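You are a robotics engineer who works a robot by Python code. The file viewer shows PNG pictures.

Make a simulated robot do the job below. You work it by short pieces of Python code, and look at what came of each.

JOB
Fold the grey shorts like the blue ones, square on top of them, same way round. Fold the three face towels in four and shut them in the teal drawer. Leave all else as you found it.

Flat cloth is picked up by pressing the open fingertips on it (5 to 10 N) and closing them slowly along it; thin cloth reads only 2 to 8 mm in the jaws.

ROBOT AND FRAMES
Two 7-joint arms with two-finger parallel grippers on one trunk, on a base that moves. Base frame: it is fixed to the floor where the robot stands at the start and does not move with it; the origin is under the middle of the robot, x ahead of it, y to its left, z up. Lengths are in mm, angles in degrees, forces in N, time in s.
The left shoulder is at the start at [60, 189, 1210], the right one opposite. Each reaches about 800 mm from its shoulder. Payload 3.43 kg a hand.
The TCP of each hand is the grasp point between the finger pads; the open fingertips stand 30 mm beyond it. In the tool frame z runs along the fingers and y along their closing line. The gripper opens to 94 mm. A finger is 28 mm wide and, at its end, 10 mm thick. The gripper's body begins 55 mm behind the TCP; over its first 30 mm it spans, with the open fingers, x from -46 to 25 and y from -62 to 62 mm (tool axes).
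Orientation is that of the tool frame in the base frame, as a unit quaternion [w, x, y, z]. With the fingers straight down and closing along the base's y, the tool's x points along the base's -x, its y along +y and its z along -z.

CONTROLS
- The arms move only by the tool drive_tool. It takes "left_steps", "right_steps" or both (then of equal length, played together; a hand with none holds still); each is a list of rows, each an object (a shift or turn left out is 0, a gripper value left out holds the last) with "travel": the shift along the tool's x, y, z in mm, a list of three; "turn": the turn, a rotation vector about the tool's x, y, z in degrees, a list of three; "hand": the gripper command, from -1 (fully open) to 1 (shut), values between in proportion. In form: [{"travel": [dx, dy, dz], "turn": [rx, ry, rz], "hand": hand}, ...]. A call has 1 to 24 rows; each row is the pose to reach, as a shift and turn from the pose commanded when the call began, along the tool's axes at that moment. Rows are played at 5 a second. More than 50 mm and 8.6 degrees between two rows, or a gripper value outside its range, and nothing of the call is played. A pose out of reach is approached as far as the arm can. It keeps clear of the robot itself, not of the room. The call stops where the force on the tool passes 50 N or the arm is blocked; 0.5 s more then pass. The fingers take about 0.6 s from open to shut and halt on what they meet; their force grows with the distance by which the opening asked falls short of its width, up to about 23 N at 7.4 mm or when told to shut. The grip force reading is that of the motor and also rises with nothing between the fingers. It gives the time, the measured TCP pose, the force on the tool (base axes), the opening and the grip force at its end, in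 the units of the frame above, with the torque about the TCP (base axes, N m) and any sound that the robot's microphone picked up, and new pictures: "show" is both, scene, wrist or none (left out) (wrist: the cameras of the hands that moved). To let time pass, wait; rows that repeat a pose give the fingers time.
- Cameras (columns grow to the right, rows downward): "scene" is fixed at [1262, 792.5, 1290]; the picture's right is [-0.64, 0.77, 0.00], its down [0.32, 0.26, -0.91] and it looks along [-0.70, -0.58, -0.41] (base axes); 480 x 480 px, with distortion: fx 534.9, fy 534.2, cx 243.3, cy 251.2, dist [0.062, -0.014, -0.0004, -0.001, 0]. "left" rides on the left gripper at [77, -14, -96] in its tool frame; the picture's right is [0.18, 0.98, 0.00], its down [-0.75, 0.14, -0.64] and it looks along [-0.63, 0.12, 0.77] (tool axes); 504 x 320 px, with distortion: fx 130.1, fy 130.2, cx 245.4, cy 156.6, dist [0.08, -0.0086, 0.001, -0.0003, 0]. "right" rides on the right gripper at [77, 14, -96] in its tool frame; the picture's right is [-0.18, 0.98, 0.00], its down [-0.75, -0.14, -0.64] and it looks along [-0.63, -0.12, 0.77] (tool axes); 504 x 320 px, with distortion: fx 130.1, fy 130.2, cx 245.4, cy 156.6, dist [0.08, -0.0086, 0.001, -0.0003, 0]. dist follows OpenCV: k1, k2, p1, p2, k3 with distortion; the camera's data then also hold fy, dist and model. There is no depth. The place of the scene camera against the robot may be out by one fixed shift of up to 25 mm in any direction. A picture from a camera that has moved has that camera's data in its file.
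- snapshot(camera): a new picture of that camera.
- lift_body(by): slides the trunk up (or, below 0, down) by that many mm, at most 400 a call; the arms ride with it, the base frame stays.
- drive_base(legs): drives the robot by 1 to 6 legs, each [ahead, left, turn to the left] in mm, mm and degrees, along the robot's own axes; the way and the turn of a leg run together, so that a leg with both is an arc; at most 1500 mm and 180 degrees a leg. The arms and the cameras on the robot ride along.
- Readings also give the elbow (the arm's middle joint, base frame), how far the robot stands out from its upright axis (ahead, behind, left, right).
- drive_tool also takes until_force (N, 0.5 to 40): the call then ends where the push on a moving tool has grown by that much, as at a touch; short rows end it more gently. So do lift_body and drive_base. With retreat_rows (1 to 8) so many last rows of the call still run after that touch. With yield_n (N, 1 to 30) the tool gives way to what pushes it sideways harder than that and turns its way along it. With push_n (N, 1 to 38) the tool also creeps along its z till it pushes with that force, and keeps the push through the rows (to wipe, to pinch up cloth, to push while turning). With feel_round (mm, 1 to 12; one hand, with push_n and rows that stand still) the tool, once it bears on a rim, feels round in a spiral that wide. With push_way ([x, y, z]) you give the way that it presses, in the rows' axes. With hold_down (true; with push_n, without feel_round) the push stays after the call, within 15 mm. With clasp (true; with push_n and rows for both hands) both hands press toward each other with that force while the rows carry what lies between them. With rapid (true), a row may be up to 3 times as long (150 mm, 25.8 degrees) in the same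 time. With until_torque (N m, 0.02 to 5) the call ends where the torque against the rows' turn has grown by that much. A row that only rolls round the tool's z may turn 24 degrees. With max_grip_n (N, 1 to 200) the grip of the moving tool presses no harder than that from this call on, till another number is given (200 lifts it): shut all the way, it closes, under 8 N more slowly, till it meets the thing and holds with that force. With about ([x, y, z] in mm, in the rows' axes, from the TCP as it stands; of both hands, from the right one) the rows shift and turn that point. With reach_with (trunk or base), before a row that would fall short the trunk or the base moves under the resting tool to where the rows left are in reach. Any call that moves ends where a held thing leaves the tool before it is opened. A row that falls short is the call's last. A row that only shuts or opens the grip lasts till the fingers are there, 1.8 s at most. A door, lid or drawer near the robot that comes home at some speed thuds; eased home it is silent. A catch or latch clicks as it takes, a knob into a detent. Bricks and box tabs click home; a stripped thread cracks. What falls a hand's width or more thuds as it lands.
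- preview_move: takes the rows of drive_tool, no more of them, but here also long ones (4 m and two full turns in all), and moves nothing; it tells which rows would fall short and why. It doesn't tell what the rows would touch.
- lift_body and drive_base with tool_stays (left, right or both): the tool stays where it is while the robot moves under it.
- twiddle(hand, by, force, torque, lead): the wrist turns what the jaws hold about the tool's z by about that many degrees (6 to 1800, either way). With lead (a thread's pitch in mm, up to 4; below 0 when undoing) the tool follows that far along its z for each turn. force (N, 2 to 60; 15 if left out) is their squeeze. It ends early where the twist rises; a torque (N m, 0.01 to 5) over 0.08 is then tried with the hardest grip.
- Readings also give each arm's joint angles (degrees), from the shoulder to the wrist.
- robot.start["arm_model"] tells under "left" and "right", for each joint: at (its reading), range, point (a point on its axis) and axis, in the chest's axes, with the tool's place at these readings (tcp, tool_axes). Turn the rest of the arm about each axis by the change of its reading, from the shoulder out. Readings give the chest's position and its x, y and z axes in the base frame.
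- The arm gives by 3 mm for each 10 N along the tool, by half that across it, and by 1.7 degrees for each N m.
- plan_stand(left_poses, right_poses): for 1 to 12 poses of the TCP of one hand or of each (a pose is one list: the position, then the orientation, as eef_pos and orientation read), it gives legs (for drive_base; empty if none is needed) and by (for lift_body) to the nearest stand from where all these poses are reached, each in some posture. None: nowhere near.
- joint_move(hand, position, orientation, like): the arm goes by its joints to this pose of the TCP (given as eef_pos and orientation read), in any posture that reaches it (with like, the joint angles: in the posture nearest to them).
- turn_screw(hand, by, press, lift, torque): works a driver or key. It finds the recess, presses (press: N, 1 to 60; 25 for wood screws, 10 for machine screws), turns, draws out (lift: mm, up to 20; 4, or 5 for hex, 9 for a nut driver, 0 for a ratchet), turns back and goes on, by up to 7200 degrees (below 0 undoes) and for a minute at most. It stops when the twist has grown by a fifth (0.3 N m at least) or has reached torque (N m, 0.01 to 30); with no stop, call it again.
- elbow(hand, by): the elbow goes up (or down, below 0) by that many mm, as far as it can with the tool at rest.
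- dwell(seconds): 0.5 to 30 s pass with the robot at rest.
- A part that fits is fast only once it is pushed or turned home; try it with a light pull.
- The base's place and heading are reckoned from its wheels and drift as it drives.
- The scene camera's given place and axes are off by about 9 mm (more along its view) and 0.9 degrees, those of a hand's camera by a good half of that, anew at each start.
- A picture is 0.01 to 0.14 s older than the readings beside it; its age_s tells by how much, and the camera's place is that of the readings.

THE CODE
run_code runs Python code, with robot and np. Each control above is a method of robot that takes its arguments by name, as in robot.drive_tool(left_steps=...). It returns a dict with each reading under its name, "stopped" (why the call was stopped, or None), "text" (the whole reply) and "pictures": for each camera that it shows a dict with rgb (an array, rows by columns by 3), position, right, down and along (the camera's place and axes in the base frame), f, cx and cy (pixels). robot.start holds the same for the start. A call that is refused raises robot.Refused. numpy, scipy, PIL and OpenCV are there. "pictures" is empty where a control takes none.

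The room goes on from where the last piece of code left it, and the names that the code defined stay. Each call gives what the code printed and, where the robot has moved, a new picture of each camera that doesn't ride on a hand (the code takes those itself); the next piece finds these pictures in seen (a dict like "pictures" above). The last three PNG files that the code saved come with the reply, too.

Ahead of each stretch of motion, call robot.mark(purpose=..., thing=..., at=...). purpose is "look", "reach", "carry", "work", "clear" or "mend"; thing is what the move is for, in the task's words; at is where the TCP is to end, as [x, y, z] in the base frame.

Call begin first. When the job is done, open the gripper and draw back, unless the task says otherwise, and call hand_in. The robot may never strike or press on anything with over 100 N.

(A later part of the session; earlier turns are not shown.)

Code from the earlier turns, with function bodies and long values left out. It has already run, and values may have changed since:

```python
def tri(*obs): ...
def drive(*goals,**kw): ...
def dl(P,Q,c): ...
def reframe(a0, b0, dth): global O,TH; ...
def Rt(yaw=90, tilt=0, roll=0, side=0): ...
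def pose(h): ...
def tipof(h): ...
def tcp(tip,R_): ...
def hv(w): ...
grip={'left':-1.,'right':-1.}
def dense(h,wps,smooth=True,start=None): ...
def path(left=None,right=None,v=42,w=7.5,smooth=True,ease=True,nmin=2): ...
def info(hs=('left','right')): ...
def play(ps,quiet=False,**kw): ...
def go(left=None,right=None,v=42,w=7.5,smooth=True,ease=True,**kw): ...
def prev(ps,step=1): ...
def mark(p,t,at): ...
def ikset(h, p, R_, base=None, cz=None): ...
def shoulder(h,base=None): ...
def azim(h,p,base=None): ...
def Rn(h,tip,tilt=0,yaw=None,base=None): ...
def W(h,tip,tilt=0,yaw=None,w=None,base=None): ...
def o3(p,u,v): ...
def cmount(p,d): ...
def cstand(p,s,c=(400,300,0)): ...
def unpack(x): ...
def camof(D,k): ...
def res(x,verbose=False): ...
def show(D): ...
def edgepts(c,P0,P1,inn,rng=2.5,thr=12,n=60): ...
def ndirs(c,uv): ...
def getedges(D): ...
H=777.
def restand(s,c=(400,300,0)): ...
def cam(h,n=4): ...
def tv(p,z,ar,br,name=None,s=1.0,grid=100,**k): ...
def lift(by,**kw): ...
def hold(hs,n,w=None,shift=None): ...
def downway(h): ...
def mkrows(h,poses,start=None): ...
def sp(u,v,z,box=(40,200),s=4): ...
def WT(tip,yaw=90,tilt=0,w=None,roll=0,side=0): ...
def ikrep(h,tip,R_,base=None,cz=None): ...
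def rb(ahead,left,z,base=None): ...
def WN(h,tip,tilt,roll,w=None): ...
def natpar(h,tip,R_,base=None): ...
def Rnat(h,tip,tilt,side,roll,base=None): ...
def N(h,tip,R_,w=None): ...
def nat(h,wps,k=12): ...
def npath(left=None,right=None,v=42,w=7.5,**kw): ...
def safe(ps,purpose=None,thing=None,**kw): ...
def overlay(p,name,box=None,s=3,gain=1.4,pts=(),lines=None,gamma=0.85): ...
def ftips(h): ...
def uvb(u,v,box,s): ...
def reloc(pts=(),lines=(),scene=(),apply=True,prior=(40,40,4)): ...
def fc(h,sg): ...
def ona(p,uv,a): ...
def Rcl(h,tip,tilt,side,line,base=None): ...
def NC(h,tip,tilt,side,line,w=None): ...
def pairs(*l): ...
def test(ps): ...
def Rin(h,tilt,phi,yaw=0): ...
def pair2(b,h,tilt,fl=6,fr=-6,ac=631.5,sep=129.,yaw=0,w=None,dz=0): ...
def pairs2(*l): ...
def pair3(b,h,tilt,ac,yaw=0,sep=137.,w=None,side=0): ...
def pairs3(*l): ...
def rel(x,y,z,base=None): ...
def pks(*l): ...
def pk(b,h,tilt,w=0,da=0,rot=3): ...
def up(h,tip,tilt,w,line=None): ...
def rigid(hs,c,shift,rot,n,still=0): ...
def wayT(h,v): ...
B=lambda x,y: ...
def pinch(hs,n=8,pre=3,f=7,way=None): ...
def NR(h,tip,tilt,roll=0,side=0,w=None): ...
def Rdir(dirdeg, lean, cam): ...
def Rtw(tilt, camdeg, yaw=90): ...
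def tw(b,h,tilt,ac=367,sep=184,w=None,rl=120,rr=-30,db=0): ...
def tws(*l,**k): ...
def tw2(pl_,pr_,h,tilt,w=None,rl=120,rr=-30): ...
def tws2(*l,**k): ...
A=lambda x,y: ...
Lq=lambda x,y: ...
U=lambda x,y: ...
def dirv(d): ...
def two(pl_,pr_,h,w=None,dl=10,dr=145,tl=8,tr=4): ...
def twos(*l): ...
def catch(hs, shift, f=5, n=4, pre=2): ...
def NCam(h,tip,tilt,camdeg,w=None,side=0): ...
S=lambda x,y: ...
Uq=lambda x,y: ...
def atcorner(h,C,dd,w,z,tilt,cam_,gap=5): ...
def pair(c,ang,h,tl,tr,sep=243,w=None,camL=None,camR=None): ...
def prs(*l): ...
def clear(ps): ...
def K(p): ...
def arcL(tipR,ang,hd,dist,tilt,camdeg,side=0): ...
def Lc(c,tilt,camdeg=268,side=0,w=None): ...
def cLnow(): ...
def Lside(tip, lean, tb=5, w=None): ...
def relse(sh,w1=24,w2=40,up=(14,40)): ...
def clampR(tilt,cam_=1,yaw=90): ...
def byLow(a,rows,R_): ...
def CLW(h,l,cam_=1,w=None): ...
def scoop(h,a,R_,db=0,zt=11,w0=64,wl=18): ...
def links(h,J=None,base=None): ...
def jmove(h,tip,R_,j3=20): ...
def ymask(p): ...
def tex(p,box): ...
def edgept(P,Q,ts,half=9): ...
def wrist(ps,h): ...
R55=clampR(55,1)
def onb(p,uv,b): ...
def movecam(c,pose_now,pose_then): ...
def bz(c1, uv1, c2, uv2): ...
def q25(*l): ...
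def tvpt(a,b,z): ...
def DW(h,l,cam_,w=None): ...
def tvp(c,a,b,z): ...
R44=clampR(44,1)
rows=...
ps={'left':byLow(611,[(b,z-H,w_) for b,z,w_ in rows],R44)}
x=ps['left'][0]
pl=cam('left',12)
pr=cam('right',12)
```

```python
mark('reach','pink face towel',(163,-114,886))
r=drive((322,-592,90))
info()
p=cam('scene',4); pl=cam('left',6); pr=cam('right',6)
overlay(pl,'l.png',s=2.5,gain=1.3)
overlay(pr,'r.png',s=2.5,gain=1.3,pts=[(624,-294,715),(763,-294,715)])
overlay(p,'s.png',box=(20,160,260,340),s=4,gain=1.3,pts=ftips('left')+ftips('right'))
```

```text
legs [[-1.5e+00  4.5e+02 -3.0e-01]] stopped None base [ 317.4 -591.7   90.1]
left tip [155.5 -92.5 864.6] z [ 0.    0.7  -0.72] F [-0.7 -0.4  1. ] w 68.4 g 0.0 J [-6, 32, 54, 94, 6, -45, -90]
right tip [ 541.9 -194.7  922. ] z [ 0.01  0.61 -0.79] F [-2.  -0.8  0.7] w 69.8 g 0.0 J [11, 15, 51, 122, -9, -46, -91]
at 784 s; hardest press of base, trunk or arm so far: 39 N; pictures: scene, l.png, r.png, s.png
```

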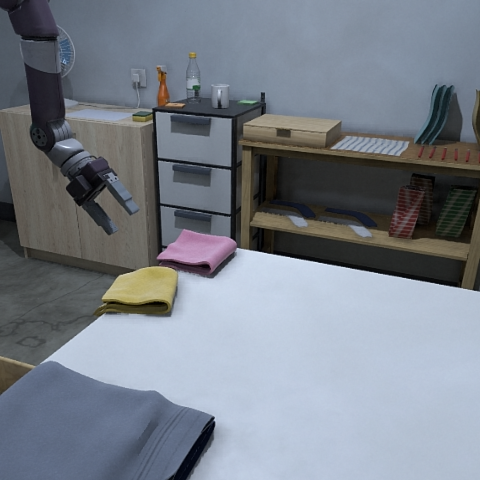

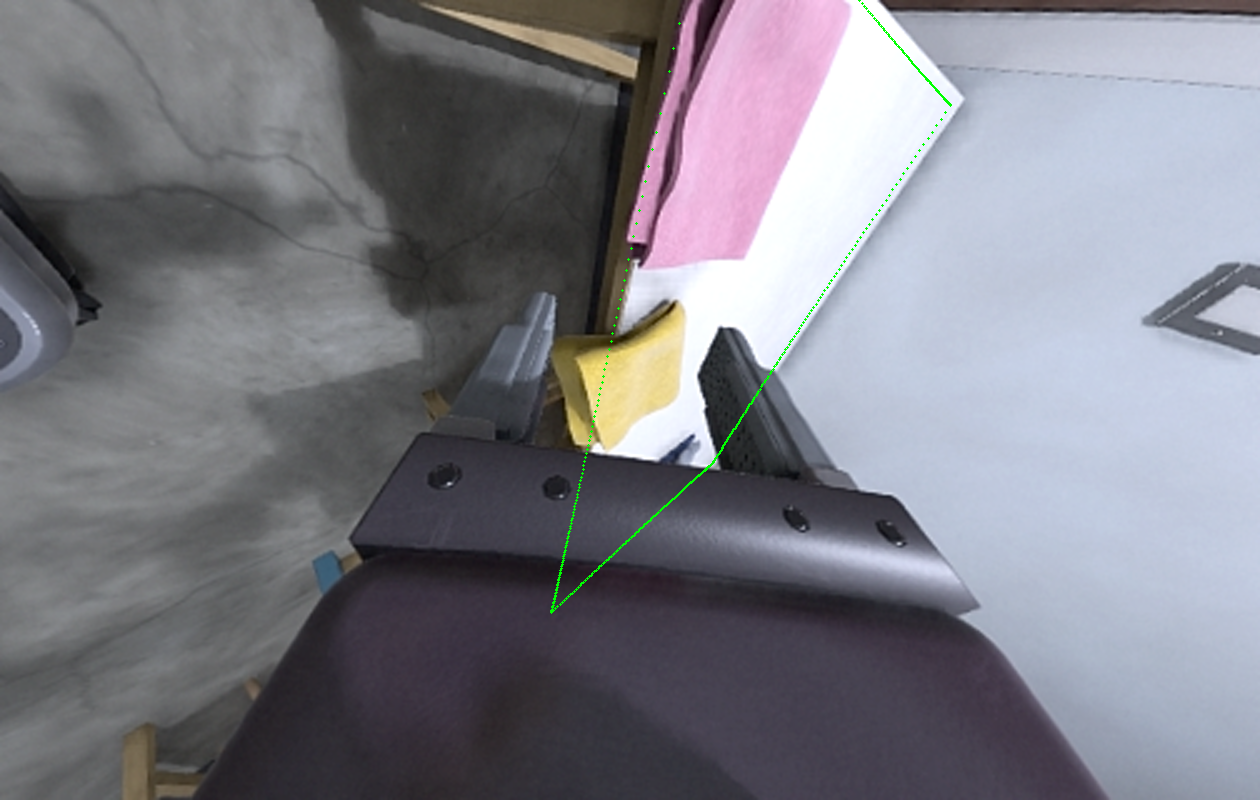

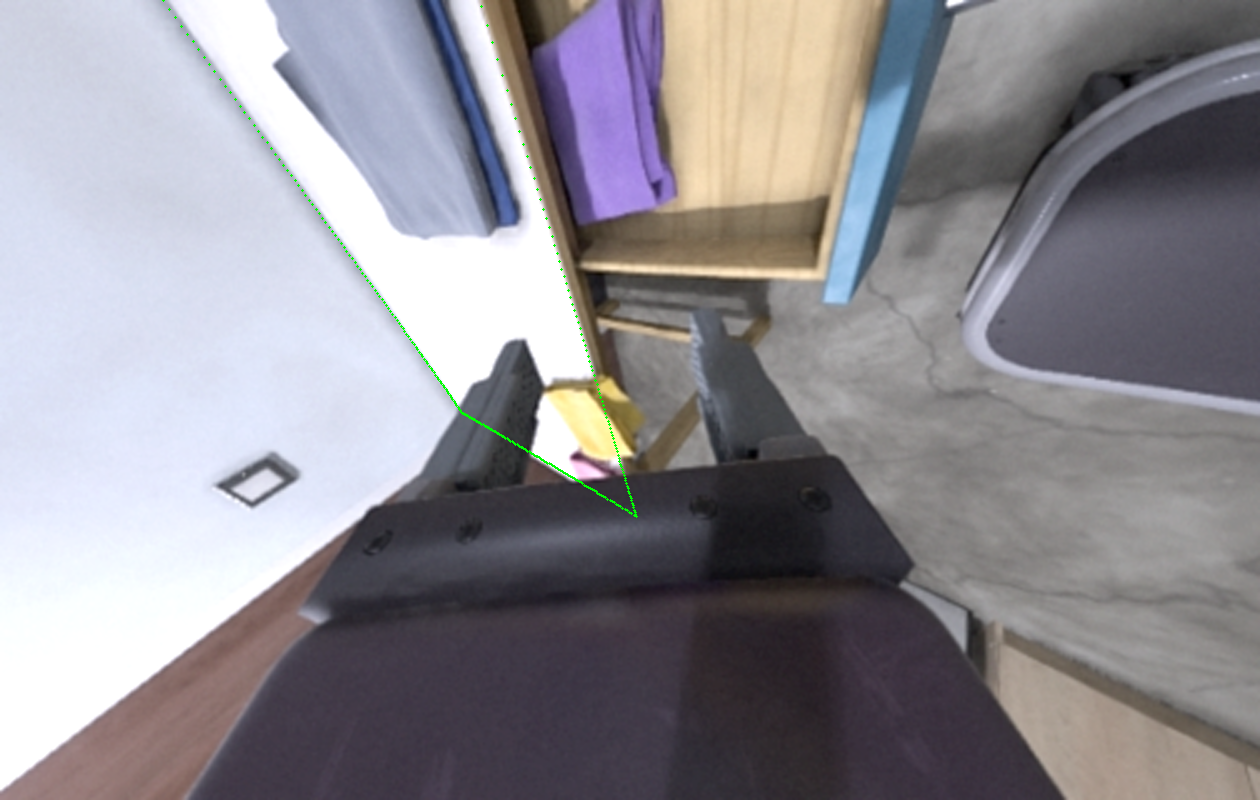

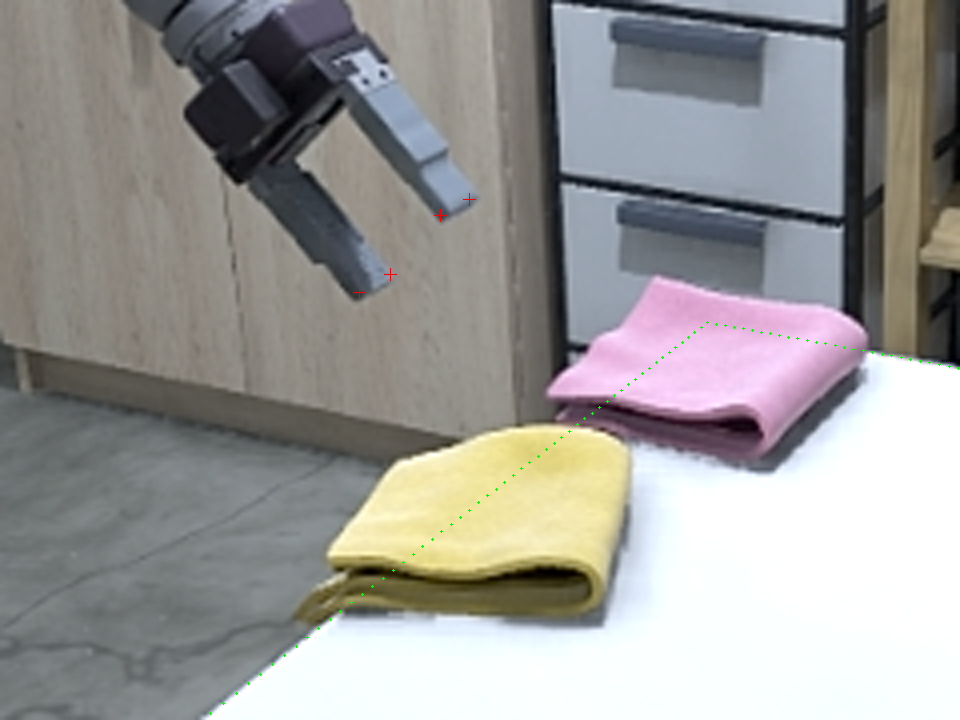

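```python
def byLowH(P0,yaw,rows,R_):
    yv=R_.apply([0,1,0]); yv=yv*np.sign(yv[2]); d=dirv(yaw)
    return [(tcp(np.array([P0[0],P0[1],0.])+d*s+[0,0,z]+yv*w/2,R_),R_,hv(w)) for s,z,w in rows]
def tipx(x): return x[0]+x[1].apply([0,0,30])
RY=clampR(55,-1,106); PY=(288,0)
tL=tipx(byLow(91,[(-52,-20,76)],R55)[0]); tR=tipx(byLowH(PY,106,[(-85,H-34,86)],RY)[0]); print(tL,tR)
Lw=[N('left',np.array([120,-78,830.]),clampR(50,1),74),N('left',tL+[2,-16,6],R55,76),N('left',tL,R55,76)]
Rw=[N('right',np.array([405,-170,875.]),clampR(46,-1,99),78),N('right',tR-dirv(106)*28+[0,0,14],RY,86),N('right',tR,RY,86)]
ps=npath(Lw,Rw)
print(len(ps['left']),test(ps),clear(ps)); print(wrist(ps,'right').tolist())
# right camera against the drawer's left wall
print([ (x[0]+x[1].apply([77,14,-96])).round().tolist() for x in ps['right']])
```

```text
[ 91.         -30.20409542 788.12777768] [304.63091428 -57.99889066 778.2235379 ]
9 every row is in reach 222.2539321588331
[[250.0, -204.0, -96.0], [248.0, -171.0, -112.0], [250.0, -140.0, -132.0], [254.0, -115.0, -157.0], [264.0, -94.0, -187.0], [279.0, -76.0, -219.0], [300.0, -60.0, -250.0], [329.0, -46.0, -274.0], [349.0, -41.0, -283.0]]
[[597.0, -283.0, 1007.0], [562.0, -279.0, 993.0], [528.0, -270.0, 975.0], [498.0, -257.0, 953.0], [471.0, -240.0, 927.0], [449.0, -218.0, 899.0], [429.0, -193.0, 871.0], [414.0, -163.0, 848.0], [409.0, -144.0, 839.0]]
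at 784 s; hardest press of base, trunk or arm so far: 39 N; pictures: scene
```

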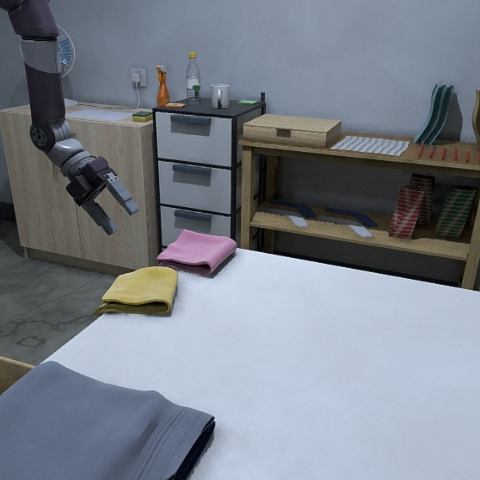

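```python
pl_g=pl; pr_g=pr
r=safe(ps,'reach','pink and yellow face towels')
p=cam('scene',4); pl=cam('left',6); pr=cam('right',6)
overlay(pl,'l.png',box=(170,0,350,190),s=5,gain=1.3,pts=[np.array([91,b,z]) for b,z in[(0,H+5),(-20,H+5),(-20,H-15)]])
overlay(pr,'r.png',box=(150,0,330,190),s=5,gain=1.2,pts=[np.array([288,0,0.])+dirv(106)*s_+[0,0,z] for s_,z in[(0,H),(-30,H),(-30,H-30)]])
overlay(p,'s.png',box=(20,180,260,360),s=4,gain=1.3,pts=ftips('left')+ftips('right'))
```

```text
rows 9 t 786.8 stopped None ["left joints allow a turn about the tool's z of: [80.0, -260.0]", "right joints allow a turn about the tool's z of: [260.0, -80.0]", 'hardest press of base, trunk or arm so far: 39 N', 'stops so far: 1'] chest z 1195.9
left tip [ 92.9 -29.8 788.7] z [ 0.    0.82 -0.58] F [-0.1 -0.7  0.7] w 74.4 g 0.0 J [7, 57, 52, 70, -7, -54, -90]
right tip [306.4 -57.8 778.7] z [-0.23  0.79 -0.57] F [-2.1 -0.4  0.6] w 86.8 g 0.1 J [-27, 62, 48, 68, 11, -53, -90]
at 787 s; hardest press of base, trunk or arm so far: 39 N; pictures: scene, l.png, r.png, s.png
```

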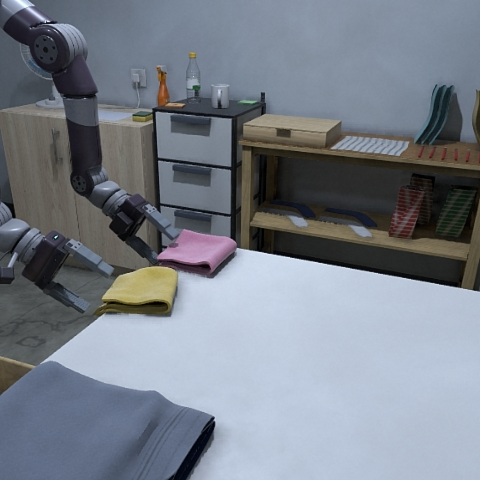

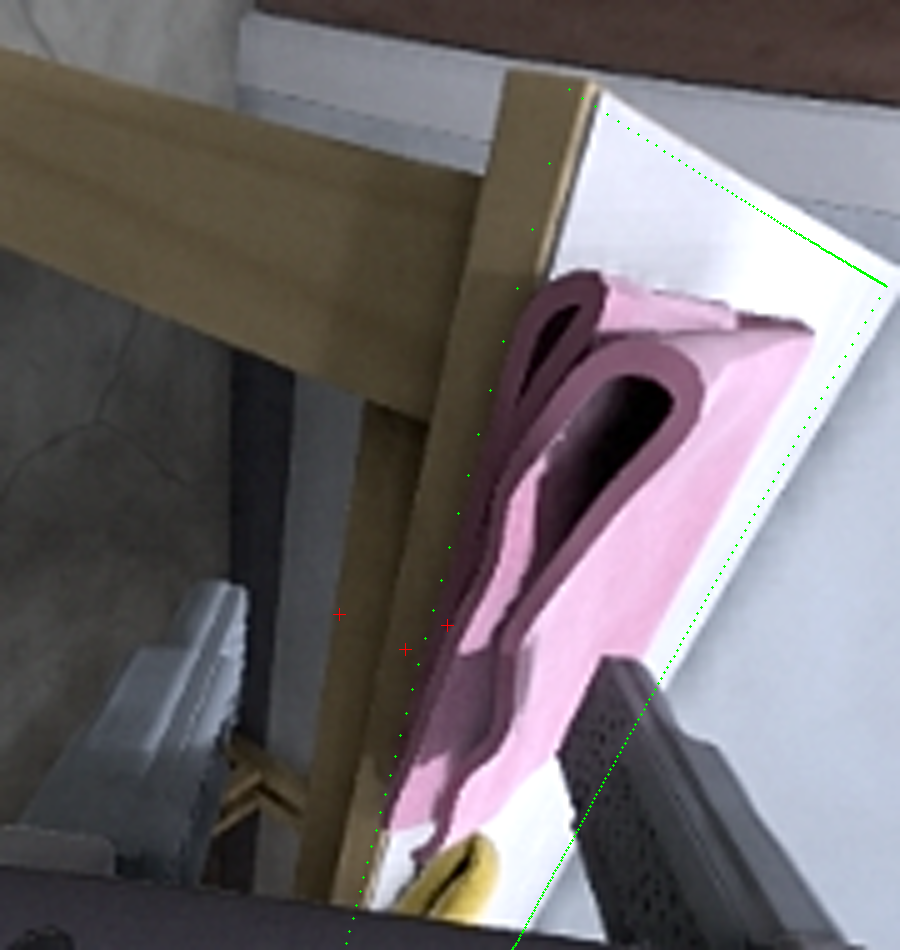

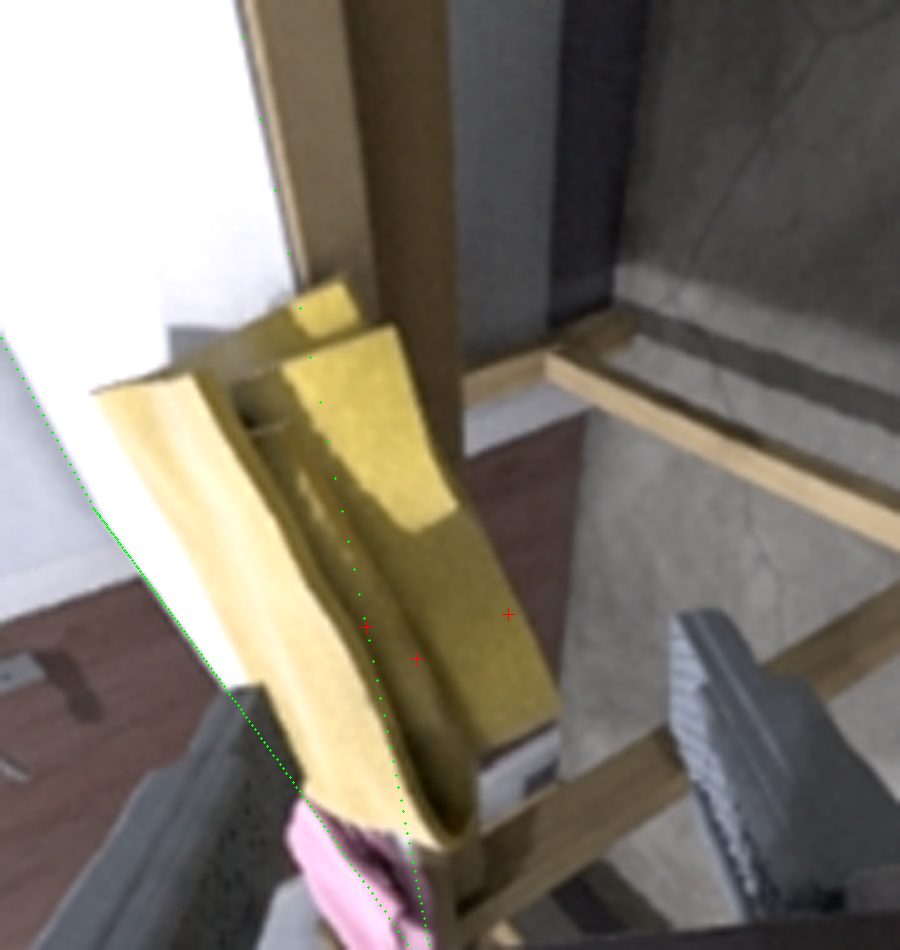

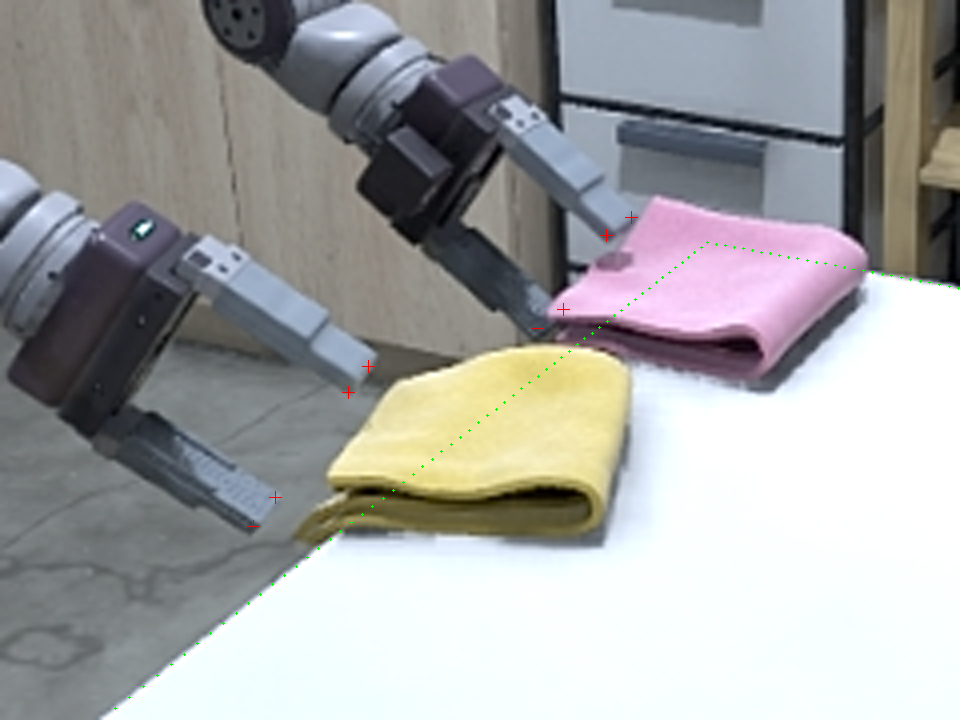

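```python
bs=(20,180,260,360); bl=(170,0,350,190); br=(150,0,330,190)
print('pink low +a',tri((p,)+uvb(557,333,bs,4),(pl,)+uvb(385,828,bl,5)), tri((pl_g,)+q25((629,241))[0],(pl,)+uvb(385,828,bl,5)))
print('pink top +a',tri((p,)+uvb(548,312,bs,4),(pl,)+uvb(417,862,bl,5)), tri((pl_g,)+q25((638,268))[0],(pl,)+uvb(417,862,bl,5)))
print('table edge (left frame)',bz(pl_g,q25((628,290),(618,325)),pl,[uvb(572,190,bl,5),uvb(378,860,bl,5)]))
tv(pl_g,H+12,(-20,380),(-80,160),'t.png',s=2.5,grid=50,gain=1.1)
print('yel low corner',tri((p,)+uvb(296,538,bs,4),(pr,)+uvb(395,327,br,5)),'yel top',tri((p,)+uvb(329,473,bs,4),(pr,)+uvb(193,375,br,5)))
print('yel low far',tri((pr_g,)+q25((645,420))[0],(pr,)+uvb(562,712,br,5)),tri((pl_g,)+q25((553,340))[0],(pr,)+uvb(562,712,br,5)),'top far',tri((pl_g,)+q25((574,357))[0],(pr,)+uvb(455,850,br,5)))
overlay(pl_g,'l.png',box=(205,0,315,190),s=5,gain=1.1,lines=[])
```

```text
pink low +a (array([158.1,  -8.8, 784.1]), [0.3, 0.3]) (array([143.3, -21.5, 791.1]), [1.1, 1.1])
pink top +a (array([162.2, -10.4, 798. ]), [0.9, 0.9]) (array([158.1, -13.5, 799.2]), [0.4, 0.4])
table edge (left frame) [  1.6 781. ]
yel low corner (array([366. , -22.9, 769.2]), [0.4, 0.4]) yel top (array([360.4,  -6.1, 802.9]), [0.3, 0.3])
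yel low far (array([213.3,  -9.5, 702.1]), [0.2, 0.2]) (array([251. , -32.4, 730.2]), [3.6, 3.6]) top far (array([232.1, -47.8, 782.7]), [0.6, 0.6])
at 787 s; hardest press of base, trunk or arm so far: 39 N; pictures: t.png, l.png
```

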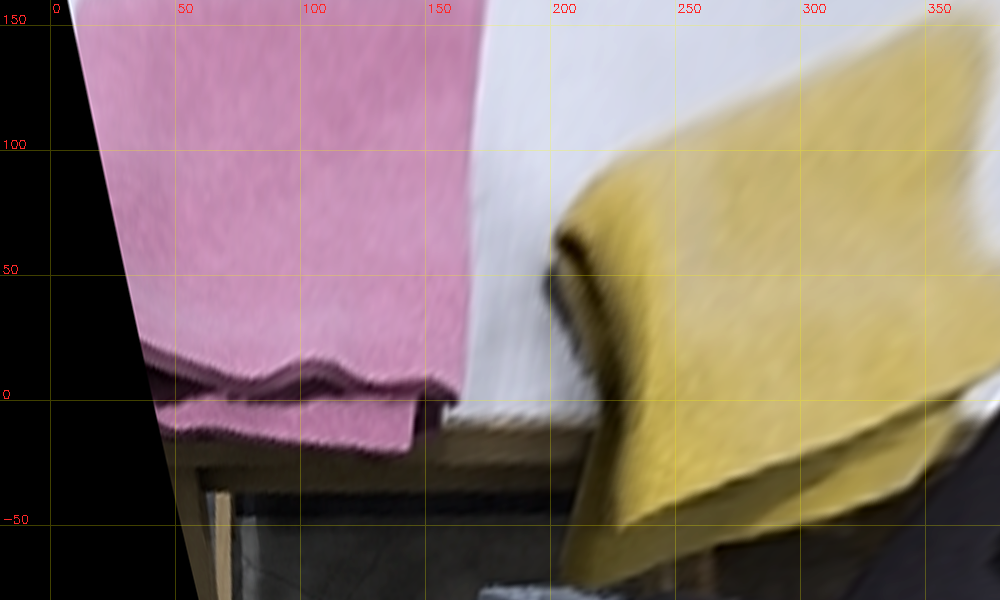

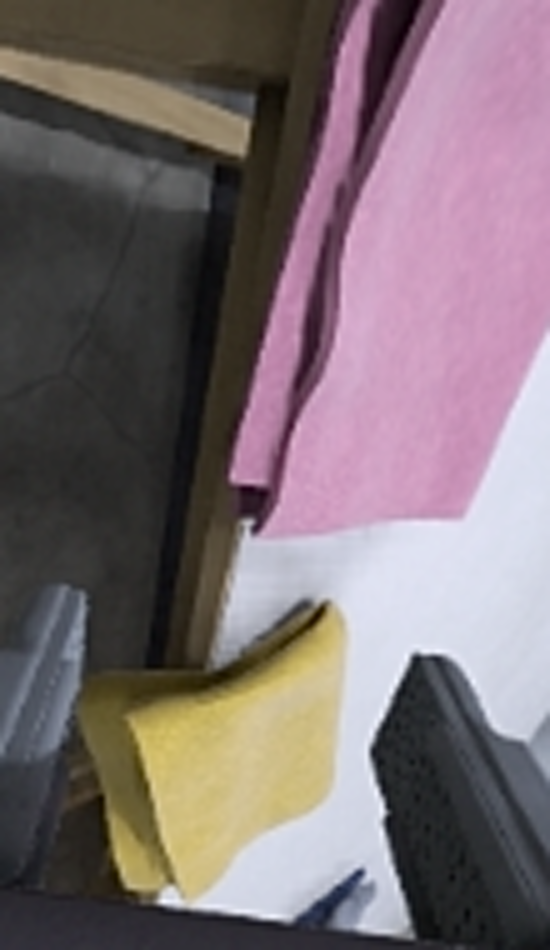

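```python
def RYt(t): return clampR(t,-1,106)
rr=[(-80,750,92,59),(-68,753,94,64),(-45,744,94,66),(-25,735,94,66),(-6,728,94,66),(-7,746,78,66),(-7,762,58,66),(-8,773,38,66)]
psR=[byLowH(PY,106,[(s_,z,w_)],RYt(t))[0] for s_,z,w_,t in rr]
tc=np.array([288,0,0.])+dirv(106)*(-3)+[0,0,H+11]
psR+=[(tcp(tc,RYt(66)),RYt(66),hv(26)),(tcp(tc,RYt(66)),RYt(66),1.0)]
ll=[(-47,757,74.4),(-40,756.5,74.4),(-31,756,74.4),(-22,755,74.4),(-14,754,74.4),(-9,753,74.4),(-7,753,74.4)]+[(-7,753,74.4)]*3
psL=byLow(91,[(b,z-H,w_) for b,z,w_ in ll],R55); psL=[(x[0],x[1],grip['left']) for x in psL]
ps={'left':psL,'right':psR}
r=safe(ps,'reach','yellow face towel')
p=cam('scene',4); pl=cam('left',6); pr=cam('right',6)
overlay(pl,'l.png',box=(170,0,350,190),s=5,gain=1.3)
overlay(pr,'r.png',box=(150,0,330,190),s=5,gain=1.3,lines=[])
overlay(p,'s.png',box=(20,180,260,360),s=4,gain=1.3)
```

```text
rows 10 t 790.0 stopped None ["left joints allow a turn about the tool's z of: [80.0, -260.0]", "right joints allow a turn about the tool's z of: [260.0, -80.0]", 'hardest press of base, trunk or arm so far: 39 N', 'stops so far: 1'] chest z 1195.9
left tip [ 90.8  13.6 783.7] z [-0.01  0.82 -0.57] F [-0.2 -0.4  1. ] w 74.4 g 0.0 J [6, 63, 46, 62, -6, -47, -89]
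right tip [288.9  -2.9 788.7] z [-0.25  0.88 -0.41] F [-2.1 -1.8  1. ] w 16.2 g 21.9 J [-26, 72, 42, 56, 11, -57, -92]
at 790 s; hardest press of base, trunk or arm so far: 39 N; pictures: scene, l.png, r.png, s.png
```

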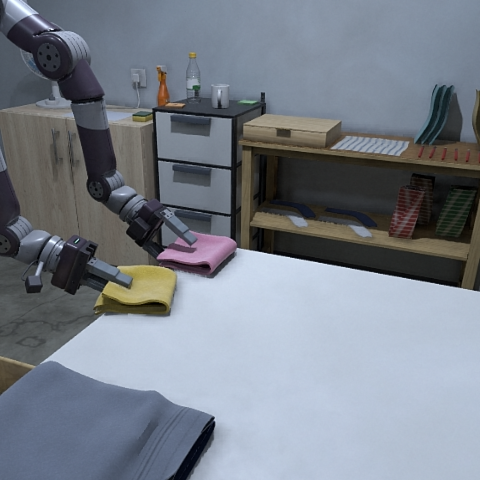

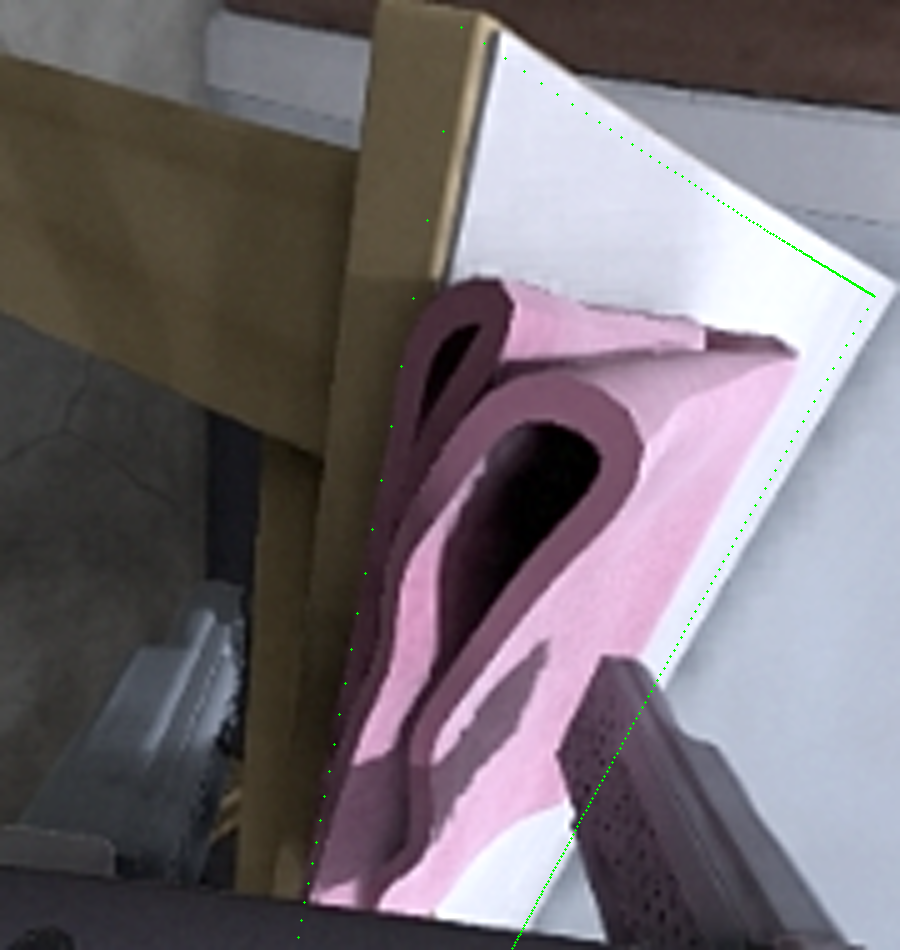

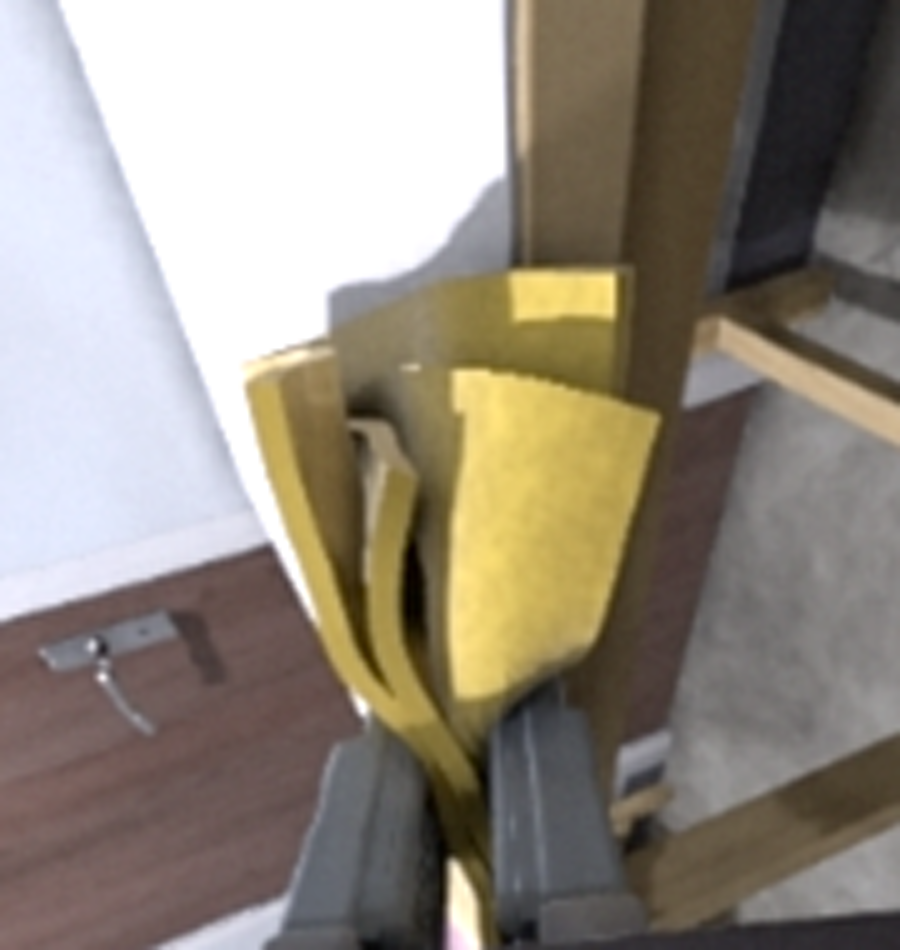

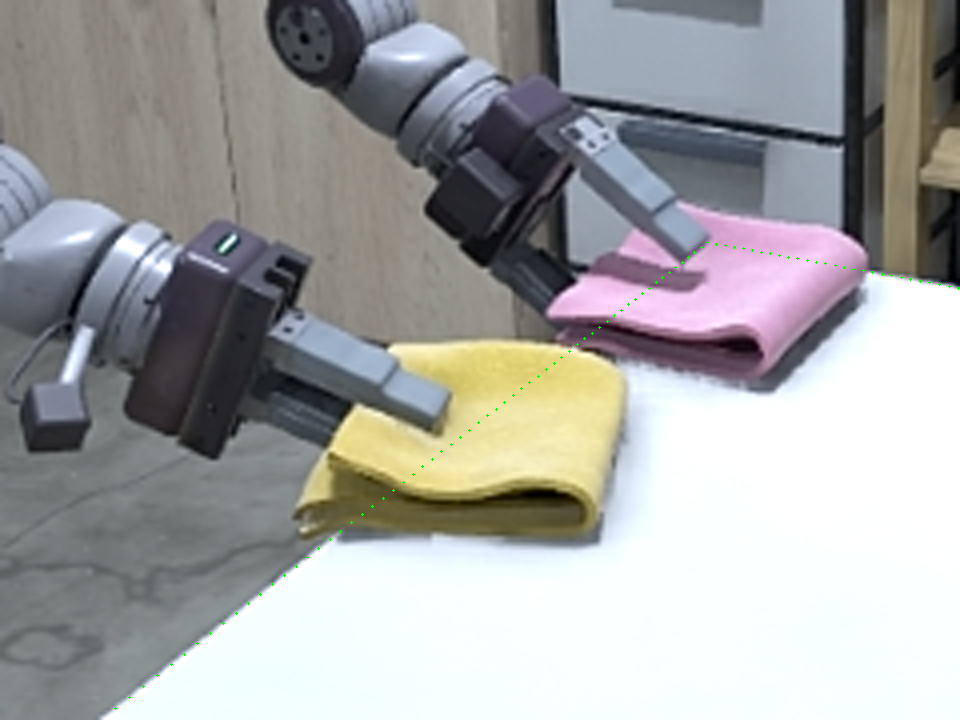

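```python
p0,R0=pose('left')
ps={'left':[(p0+[0,0,-d],R0,grip['left']) for d in (8,12,15,17,19)]}
r=safe(ps,'reach','pink face towel',until_force=2.5)
print('upper pad tip',(tipof('left')+R55.apply([0,1,0])*37.2).round(1))
pl=cam('left',4); overlay(pl,'l.png',box=(170,0,350,190),s=5,gain=1.3)
```

```text
rows 5 t 791.5 stopped None ["left joints allow a turn about the tool's z of: [80.0, -260.0]", 'hardest press of base, trunk or arm so far: 39 N', 'stops so far: 1'] chest z 1195.9
left tip [ 90.8  14.3 765.5] z [-0.01  0.82 -0.57] F [-0.6 -0.5  2.4] w 74.7 g 0.6 J [6, 68, 45, 59, -6, -47, -89]
upper pad tip [ 90.8  35.6 796. ]
at 792 s; hardest press of base, trunk or arm so far: 39 N; pictures: scene, l.png
```

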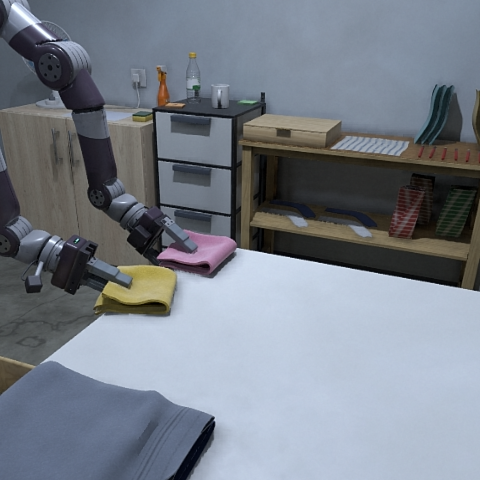

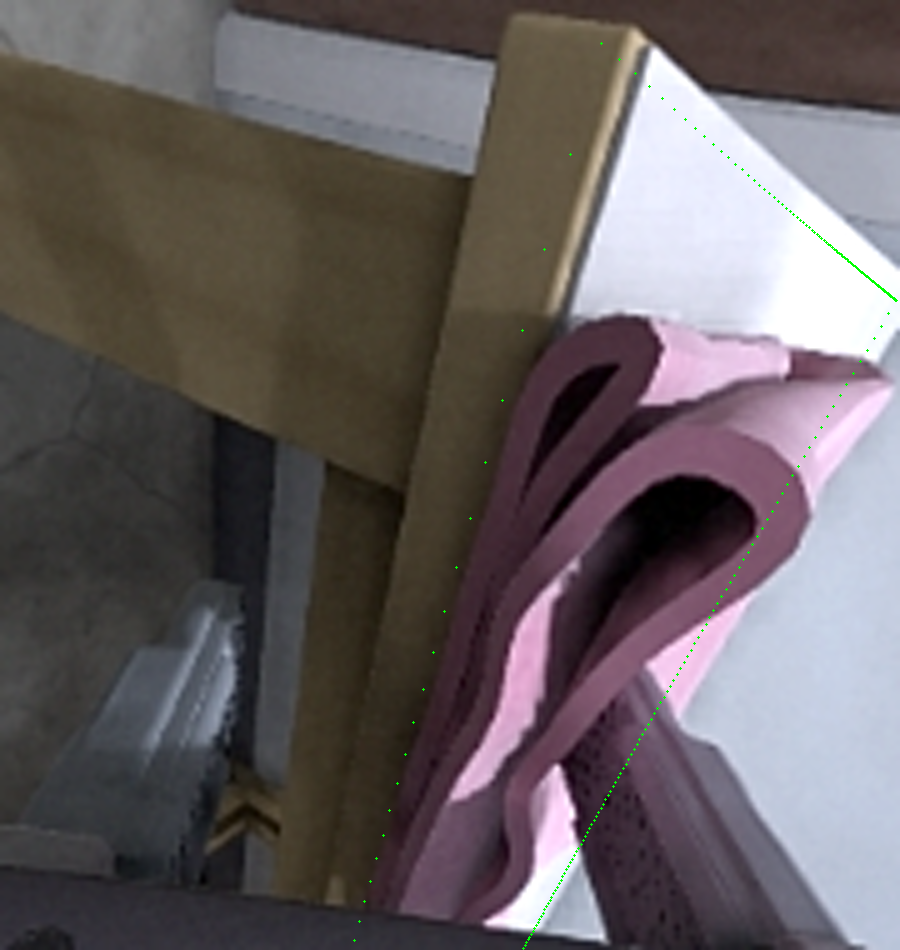

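```python
ps={'left':byLow(91,[(b,z-H,w_) for b,z,w_ in [(-6.5,742,65),(-6,750.5,55),(-6,758,46),(-6,764.5,38)]],R55)}
r=safe(ps,'work','pink face towel')
pl=cam('left',4); overlay(pl,'l.png',box=(170,0,350,190),s=5,gain=1.3)
p=cam('scene',4); overlay(p,'s.png',box=(120,190,260,300),s=6,gain=1.3)
```

```text
rows 4 t 792.6 stopped None ["left joints allow a turn about the tool's z of: [80.0, -260.0]", 'hardest press of base, trunk or arm so far: 39 N', 'stops so far: 1'] chest z 1195.9
left tip [ 91.6   4.8 779.6] z [ 0.    0.82 -0.57] F [-0.6  0.5  2.8] w 38.3 g 1.2 J [6, 63, 48, 63, -7, -48, -89]
at 793 s; hardest press of base, trunk or arm so far: 39 N; pictures: scene, l.png, s.png
```

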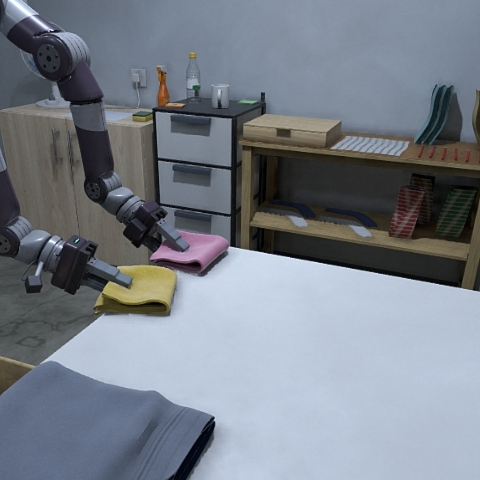

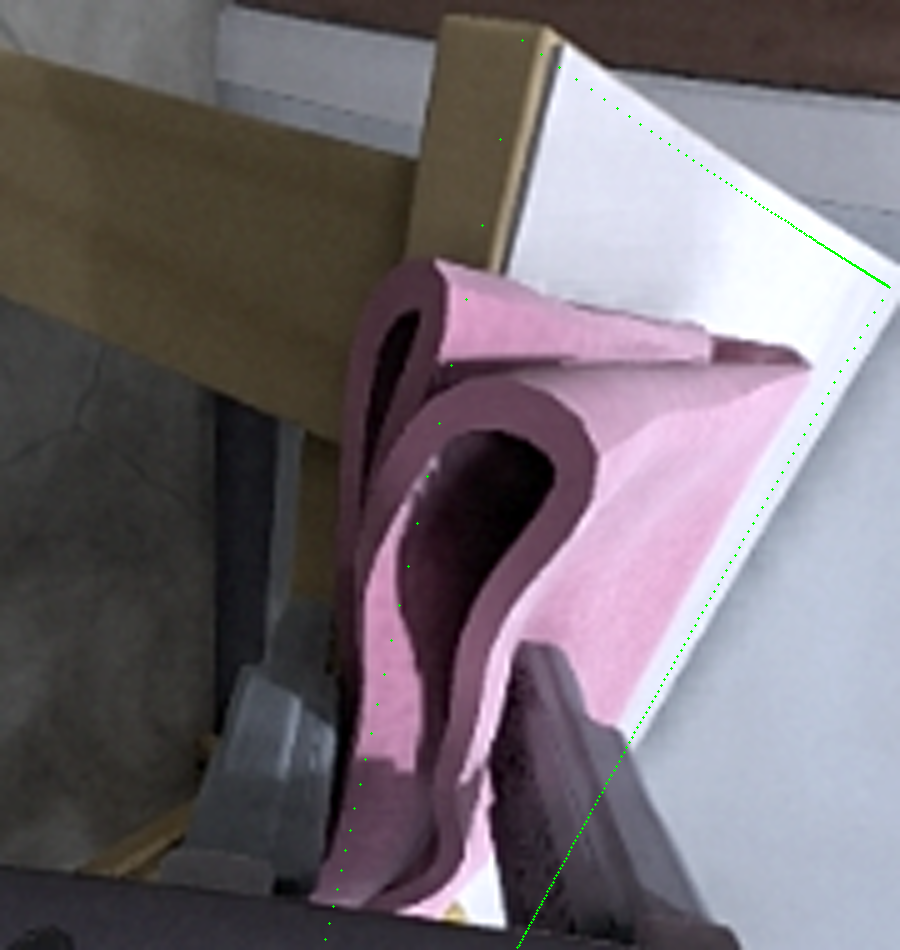

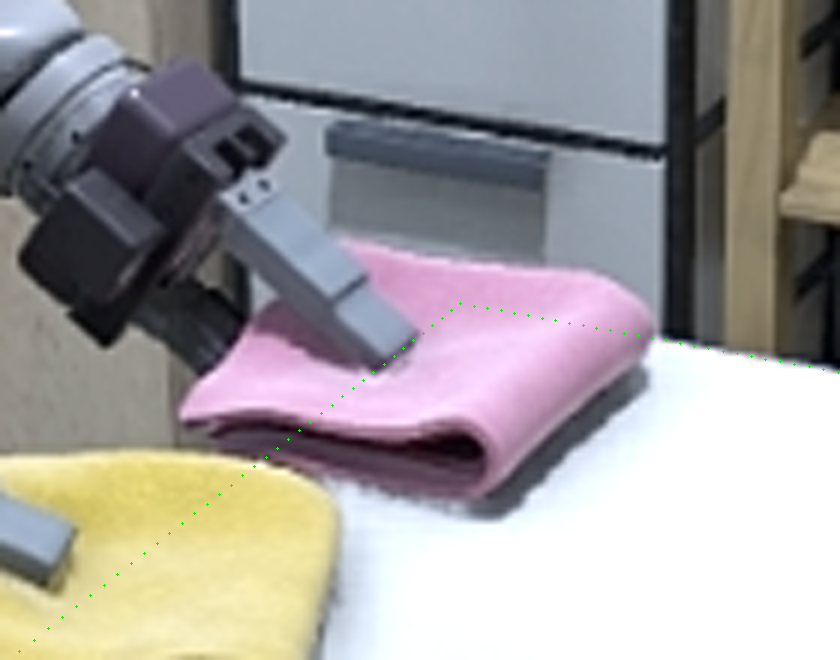

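```python
ps={'left':byLow(91,[(-4,776-H,30)],R55)}
tc=np.array([91,1,H+15.]); ps['left']+=[(tcp(tc,R55),R55,hv(25)),(tcp(tc,R55),R55,1.0)]
r=safe(ps,'reach','pink face towel')
pl=cam('left',4); overlay(pl,'l.png',box=(170,0,350,190),s=5,gain=1.3,lines=[])
p=cam('scene',4); overlay(p,'s.png',box=(60,190,260,330),s=5,gain=1.3)
```

```text
rows 3 t 794.5 stopped None ["left joints allow a turn about the tool's z of: [80.0, -260.0]", 'hardest press of base, trunk or arm so far: 39 N', 'stops so far: 1'] chest z 1195.9
left tip [9.060e+01 4.000e-01 7.919e+02] z [ 0.    0.82 -0.58] F [-0.3 -0.2  1.4] w 13.5 g 23.1 J [6, 60, 49, 66, -7, -49, -89]
at 795 s; hardest press of base, trunk or arm so far: 39 N; pictures: scene, l.png, s.png
```

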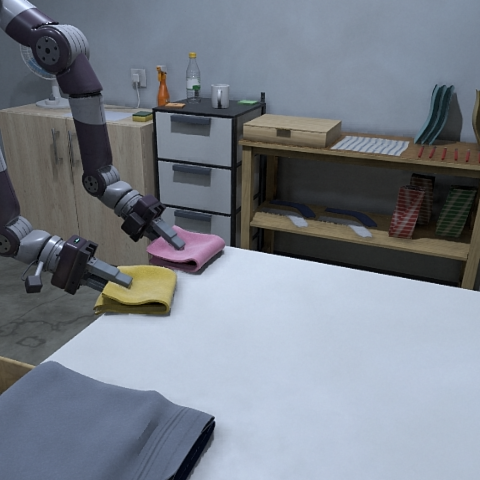

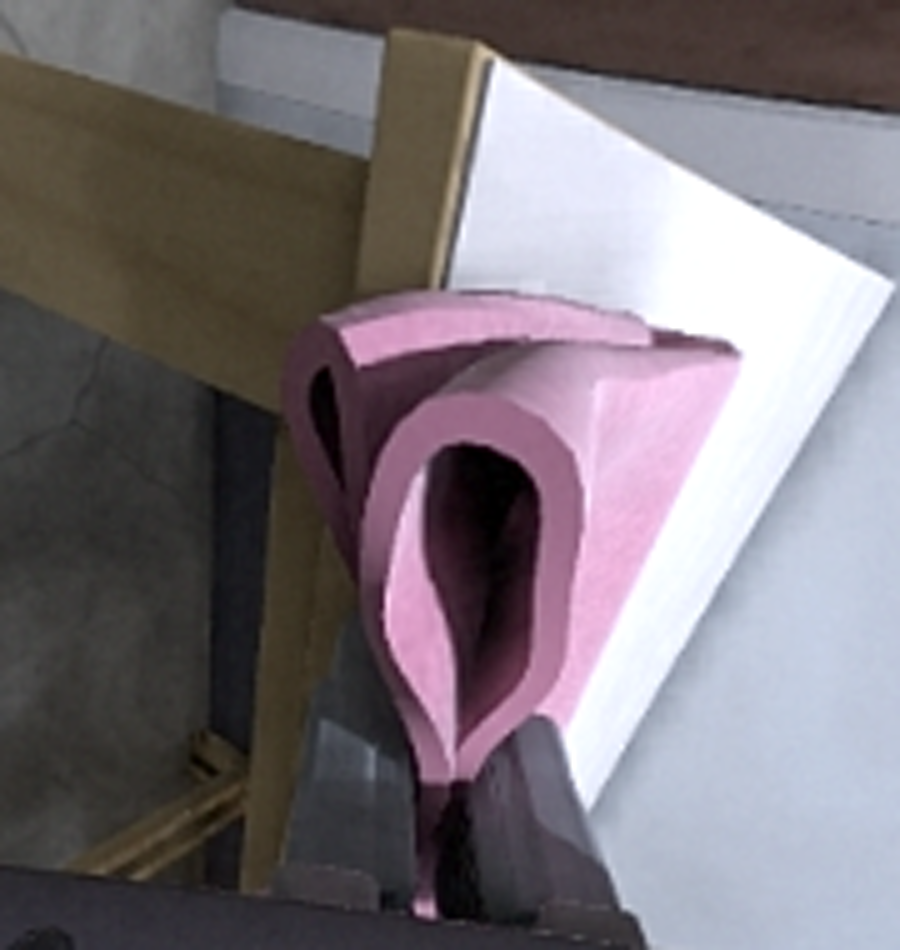

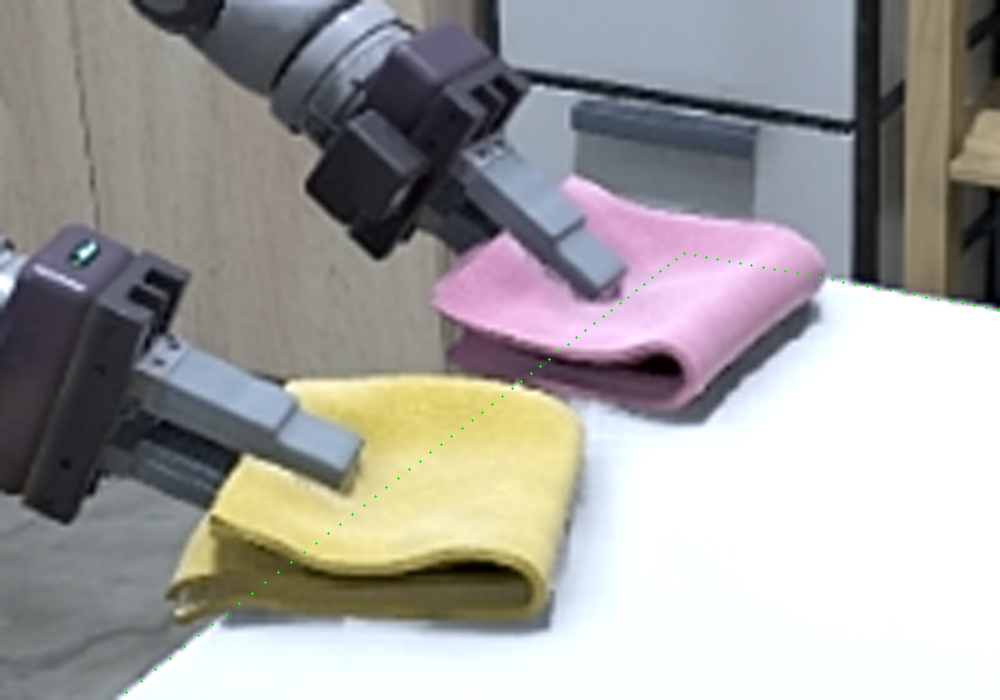

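```python
Lw=[N('left',np.array([94,-4,850.]),clampR(50,1)),N('left',np.array([118,-60,893.]),clampR(43,1)),N('left',np.array([143,-126,895.]),clampR(38,1))]
Rw=[N('right',np.array([291,-8,850.]),clampR(57,-1,103)),N('right',np.array([304,-36,898.]),clampR(47,-1,96)),N('right',np.array([321,-72,903.]),clampR(40,-1,90))]
ps=npath(Lw,Rw,v=34)
print(len(ps['left']),test(ps),clear(ps)); print(wrist(ps,'right')[:,0].min())
r=safe(ps,'carry','pink and yellow face towels')
p=cam('scene',3); pl=cam('left',3); pr=cam('right',3)
overlay(p,'s.png',box=(0,140,240,360),s=4,gain=1.3,pts=ftips('left')+ftips('right'))
overlay(pl,'l.png',box=(150,0,350,190),s=4,gain=1.3,lines=[])
overlay(pr,'r.png',box=(150,0,350,190),s=4,gain=1.3,lines=[])
```

```text
8 every row is in reach 184.2830120717258
369.0
rows 8 t 796.6 stopped None ["left joints allow a turn about the tool's z of: [80.0, -260.0]", "right joints allow a turn about the tool's z of: [330.0, -70.0]", 'hardest press of base, trunk or arm so far: 39 N', 'stops so far: 1'] chest z 1195.9
left tip [ 143.1 -125.7  894.6] z [ 0.    0.62 -0.78] F [-0.4 -0.4  0.3] w 13.4 g 23.8 J [-3, 21, 55, 103, 4, -38, -90]
right tip [321.1 -72.  902.7] z [-0.    0.65 -0.76] F [-1.9 -0.7  0. ] w 14.8 g 18.7 J [-31, 36, 39, 91, 43, -28, -105]
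at 797 s; hardest press of base, trunk or arm so far: 39 N; pictures: scene, s.png, l.png, r.png
```

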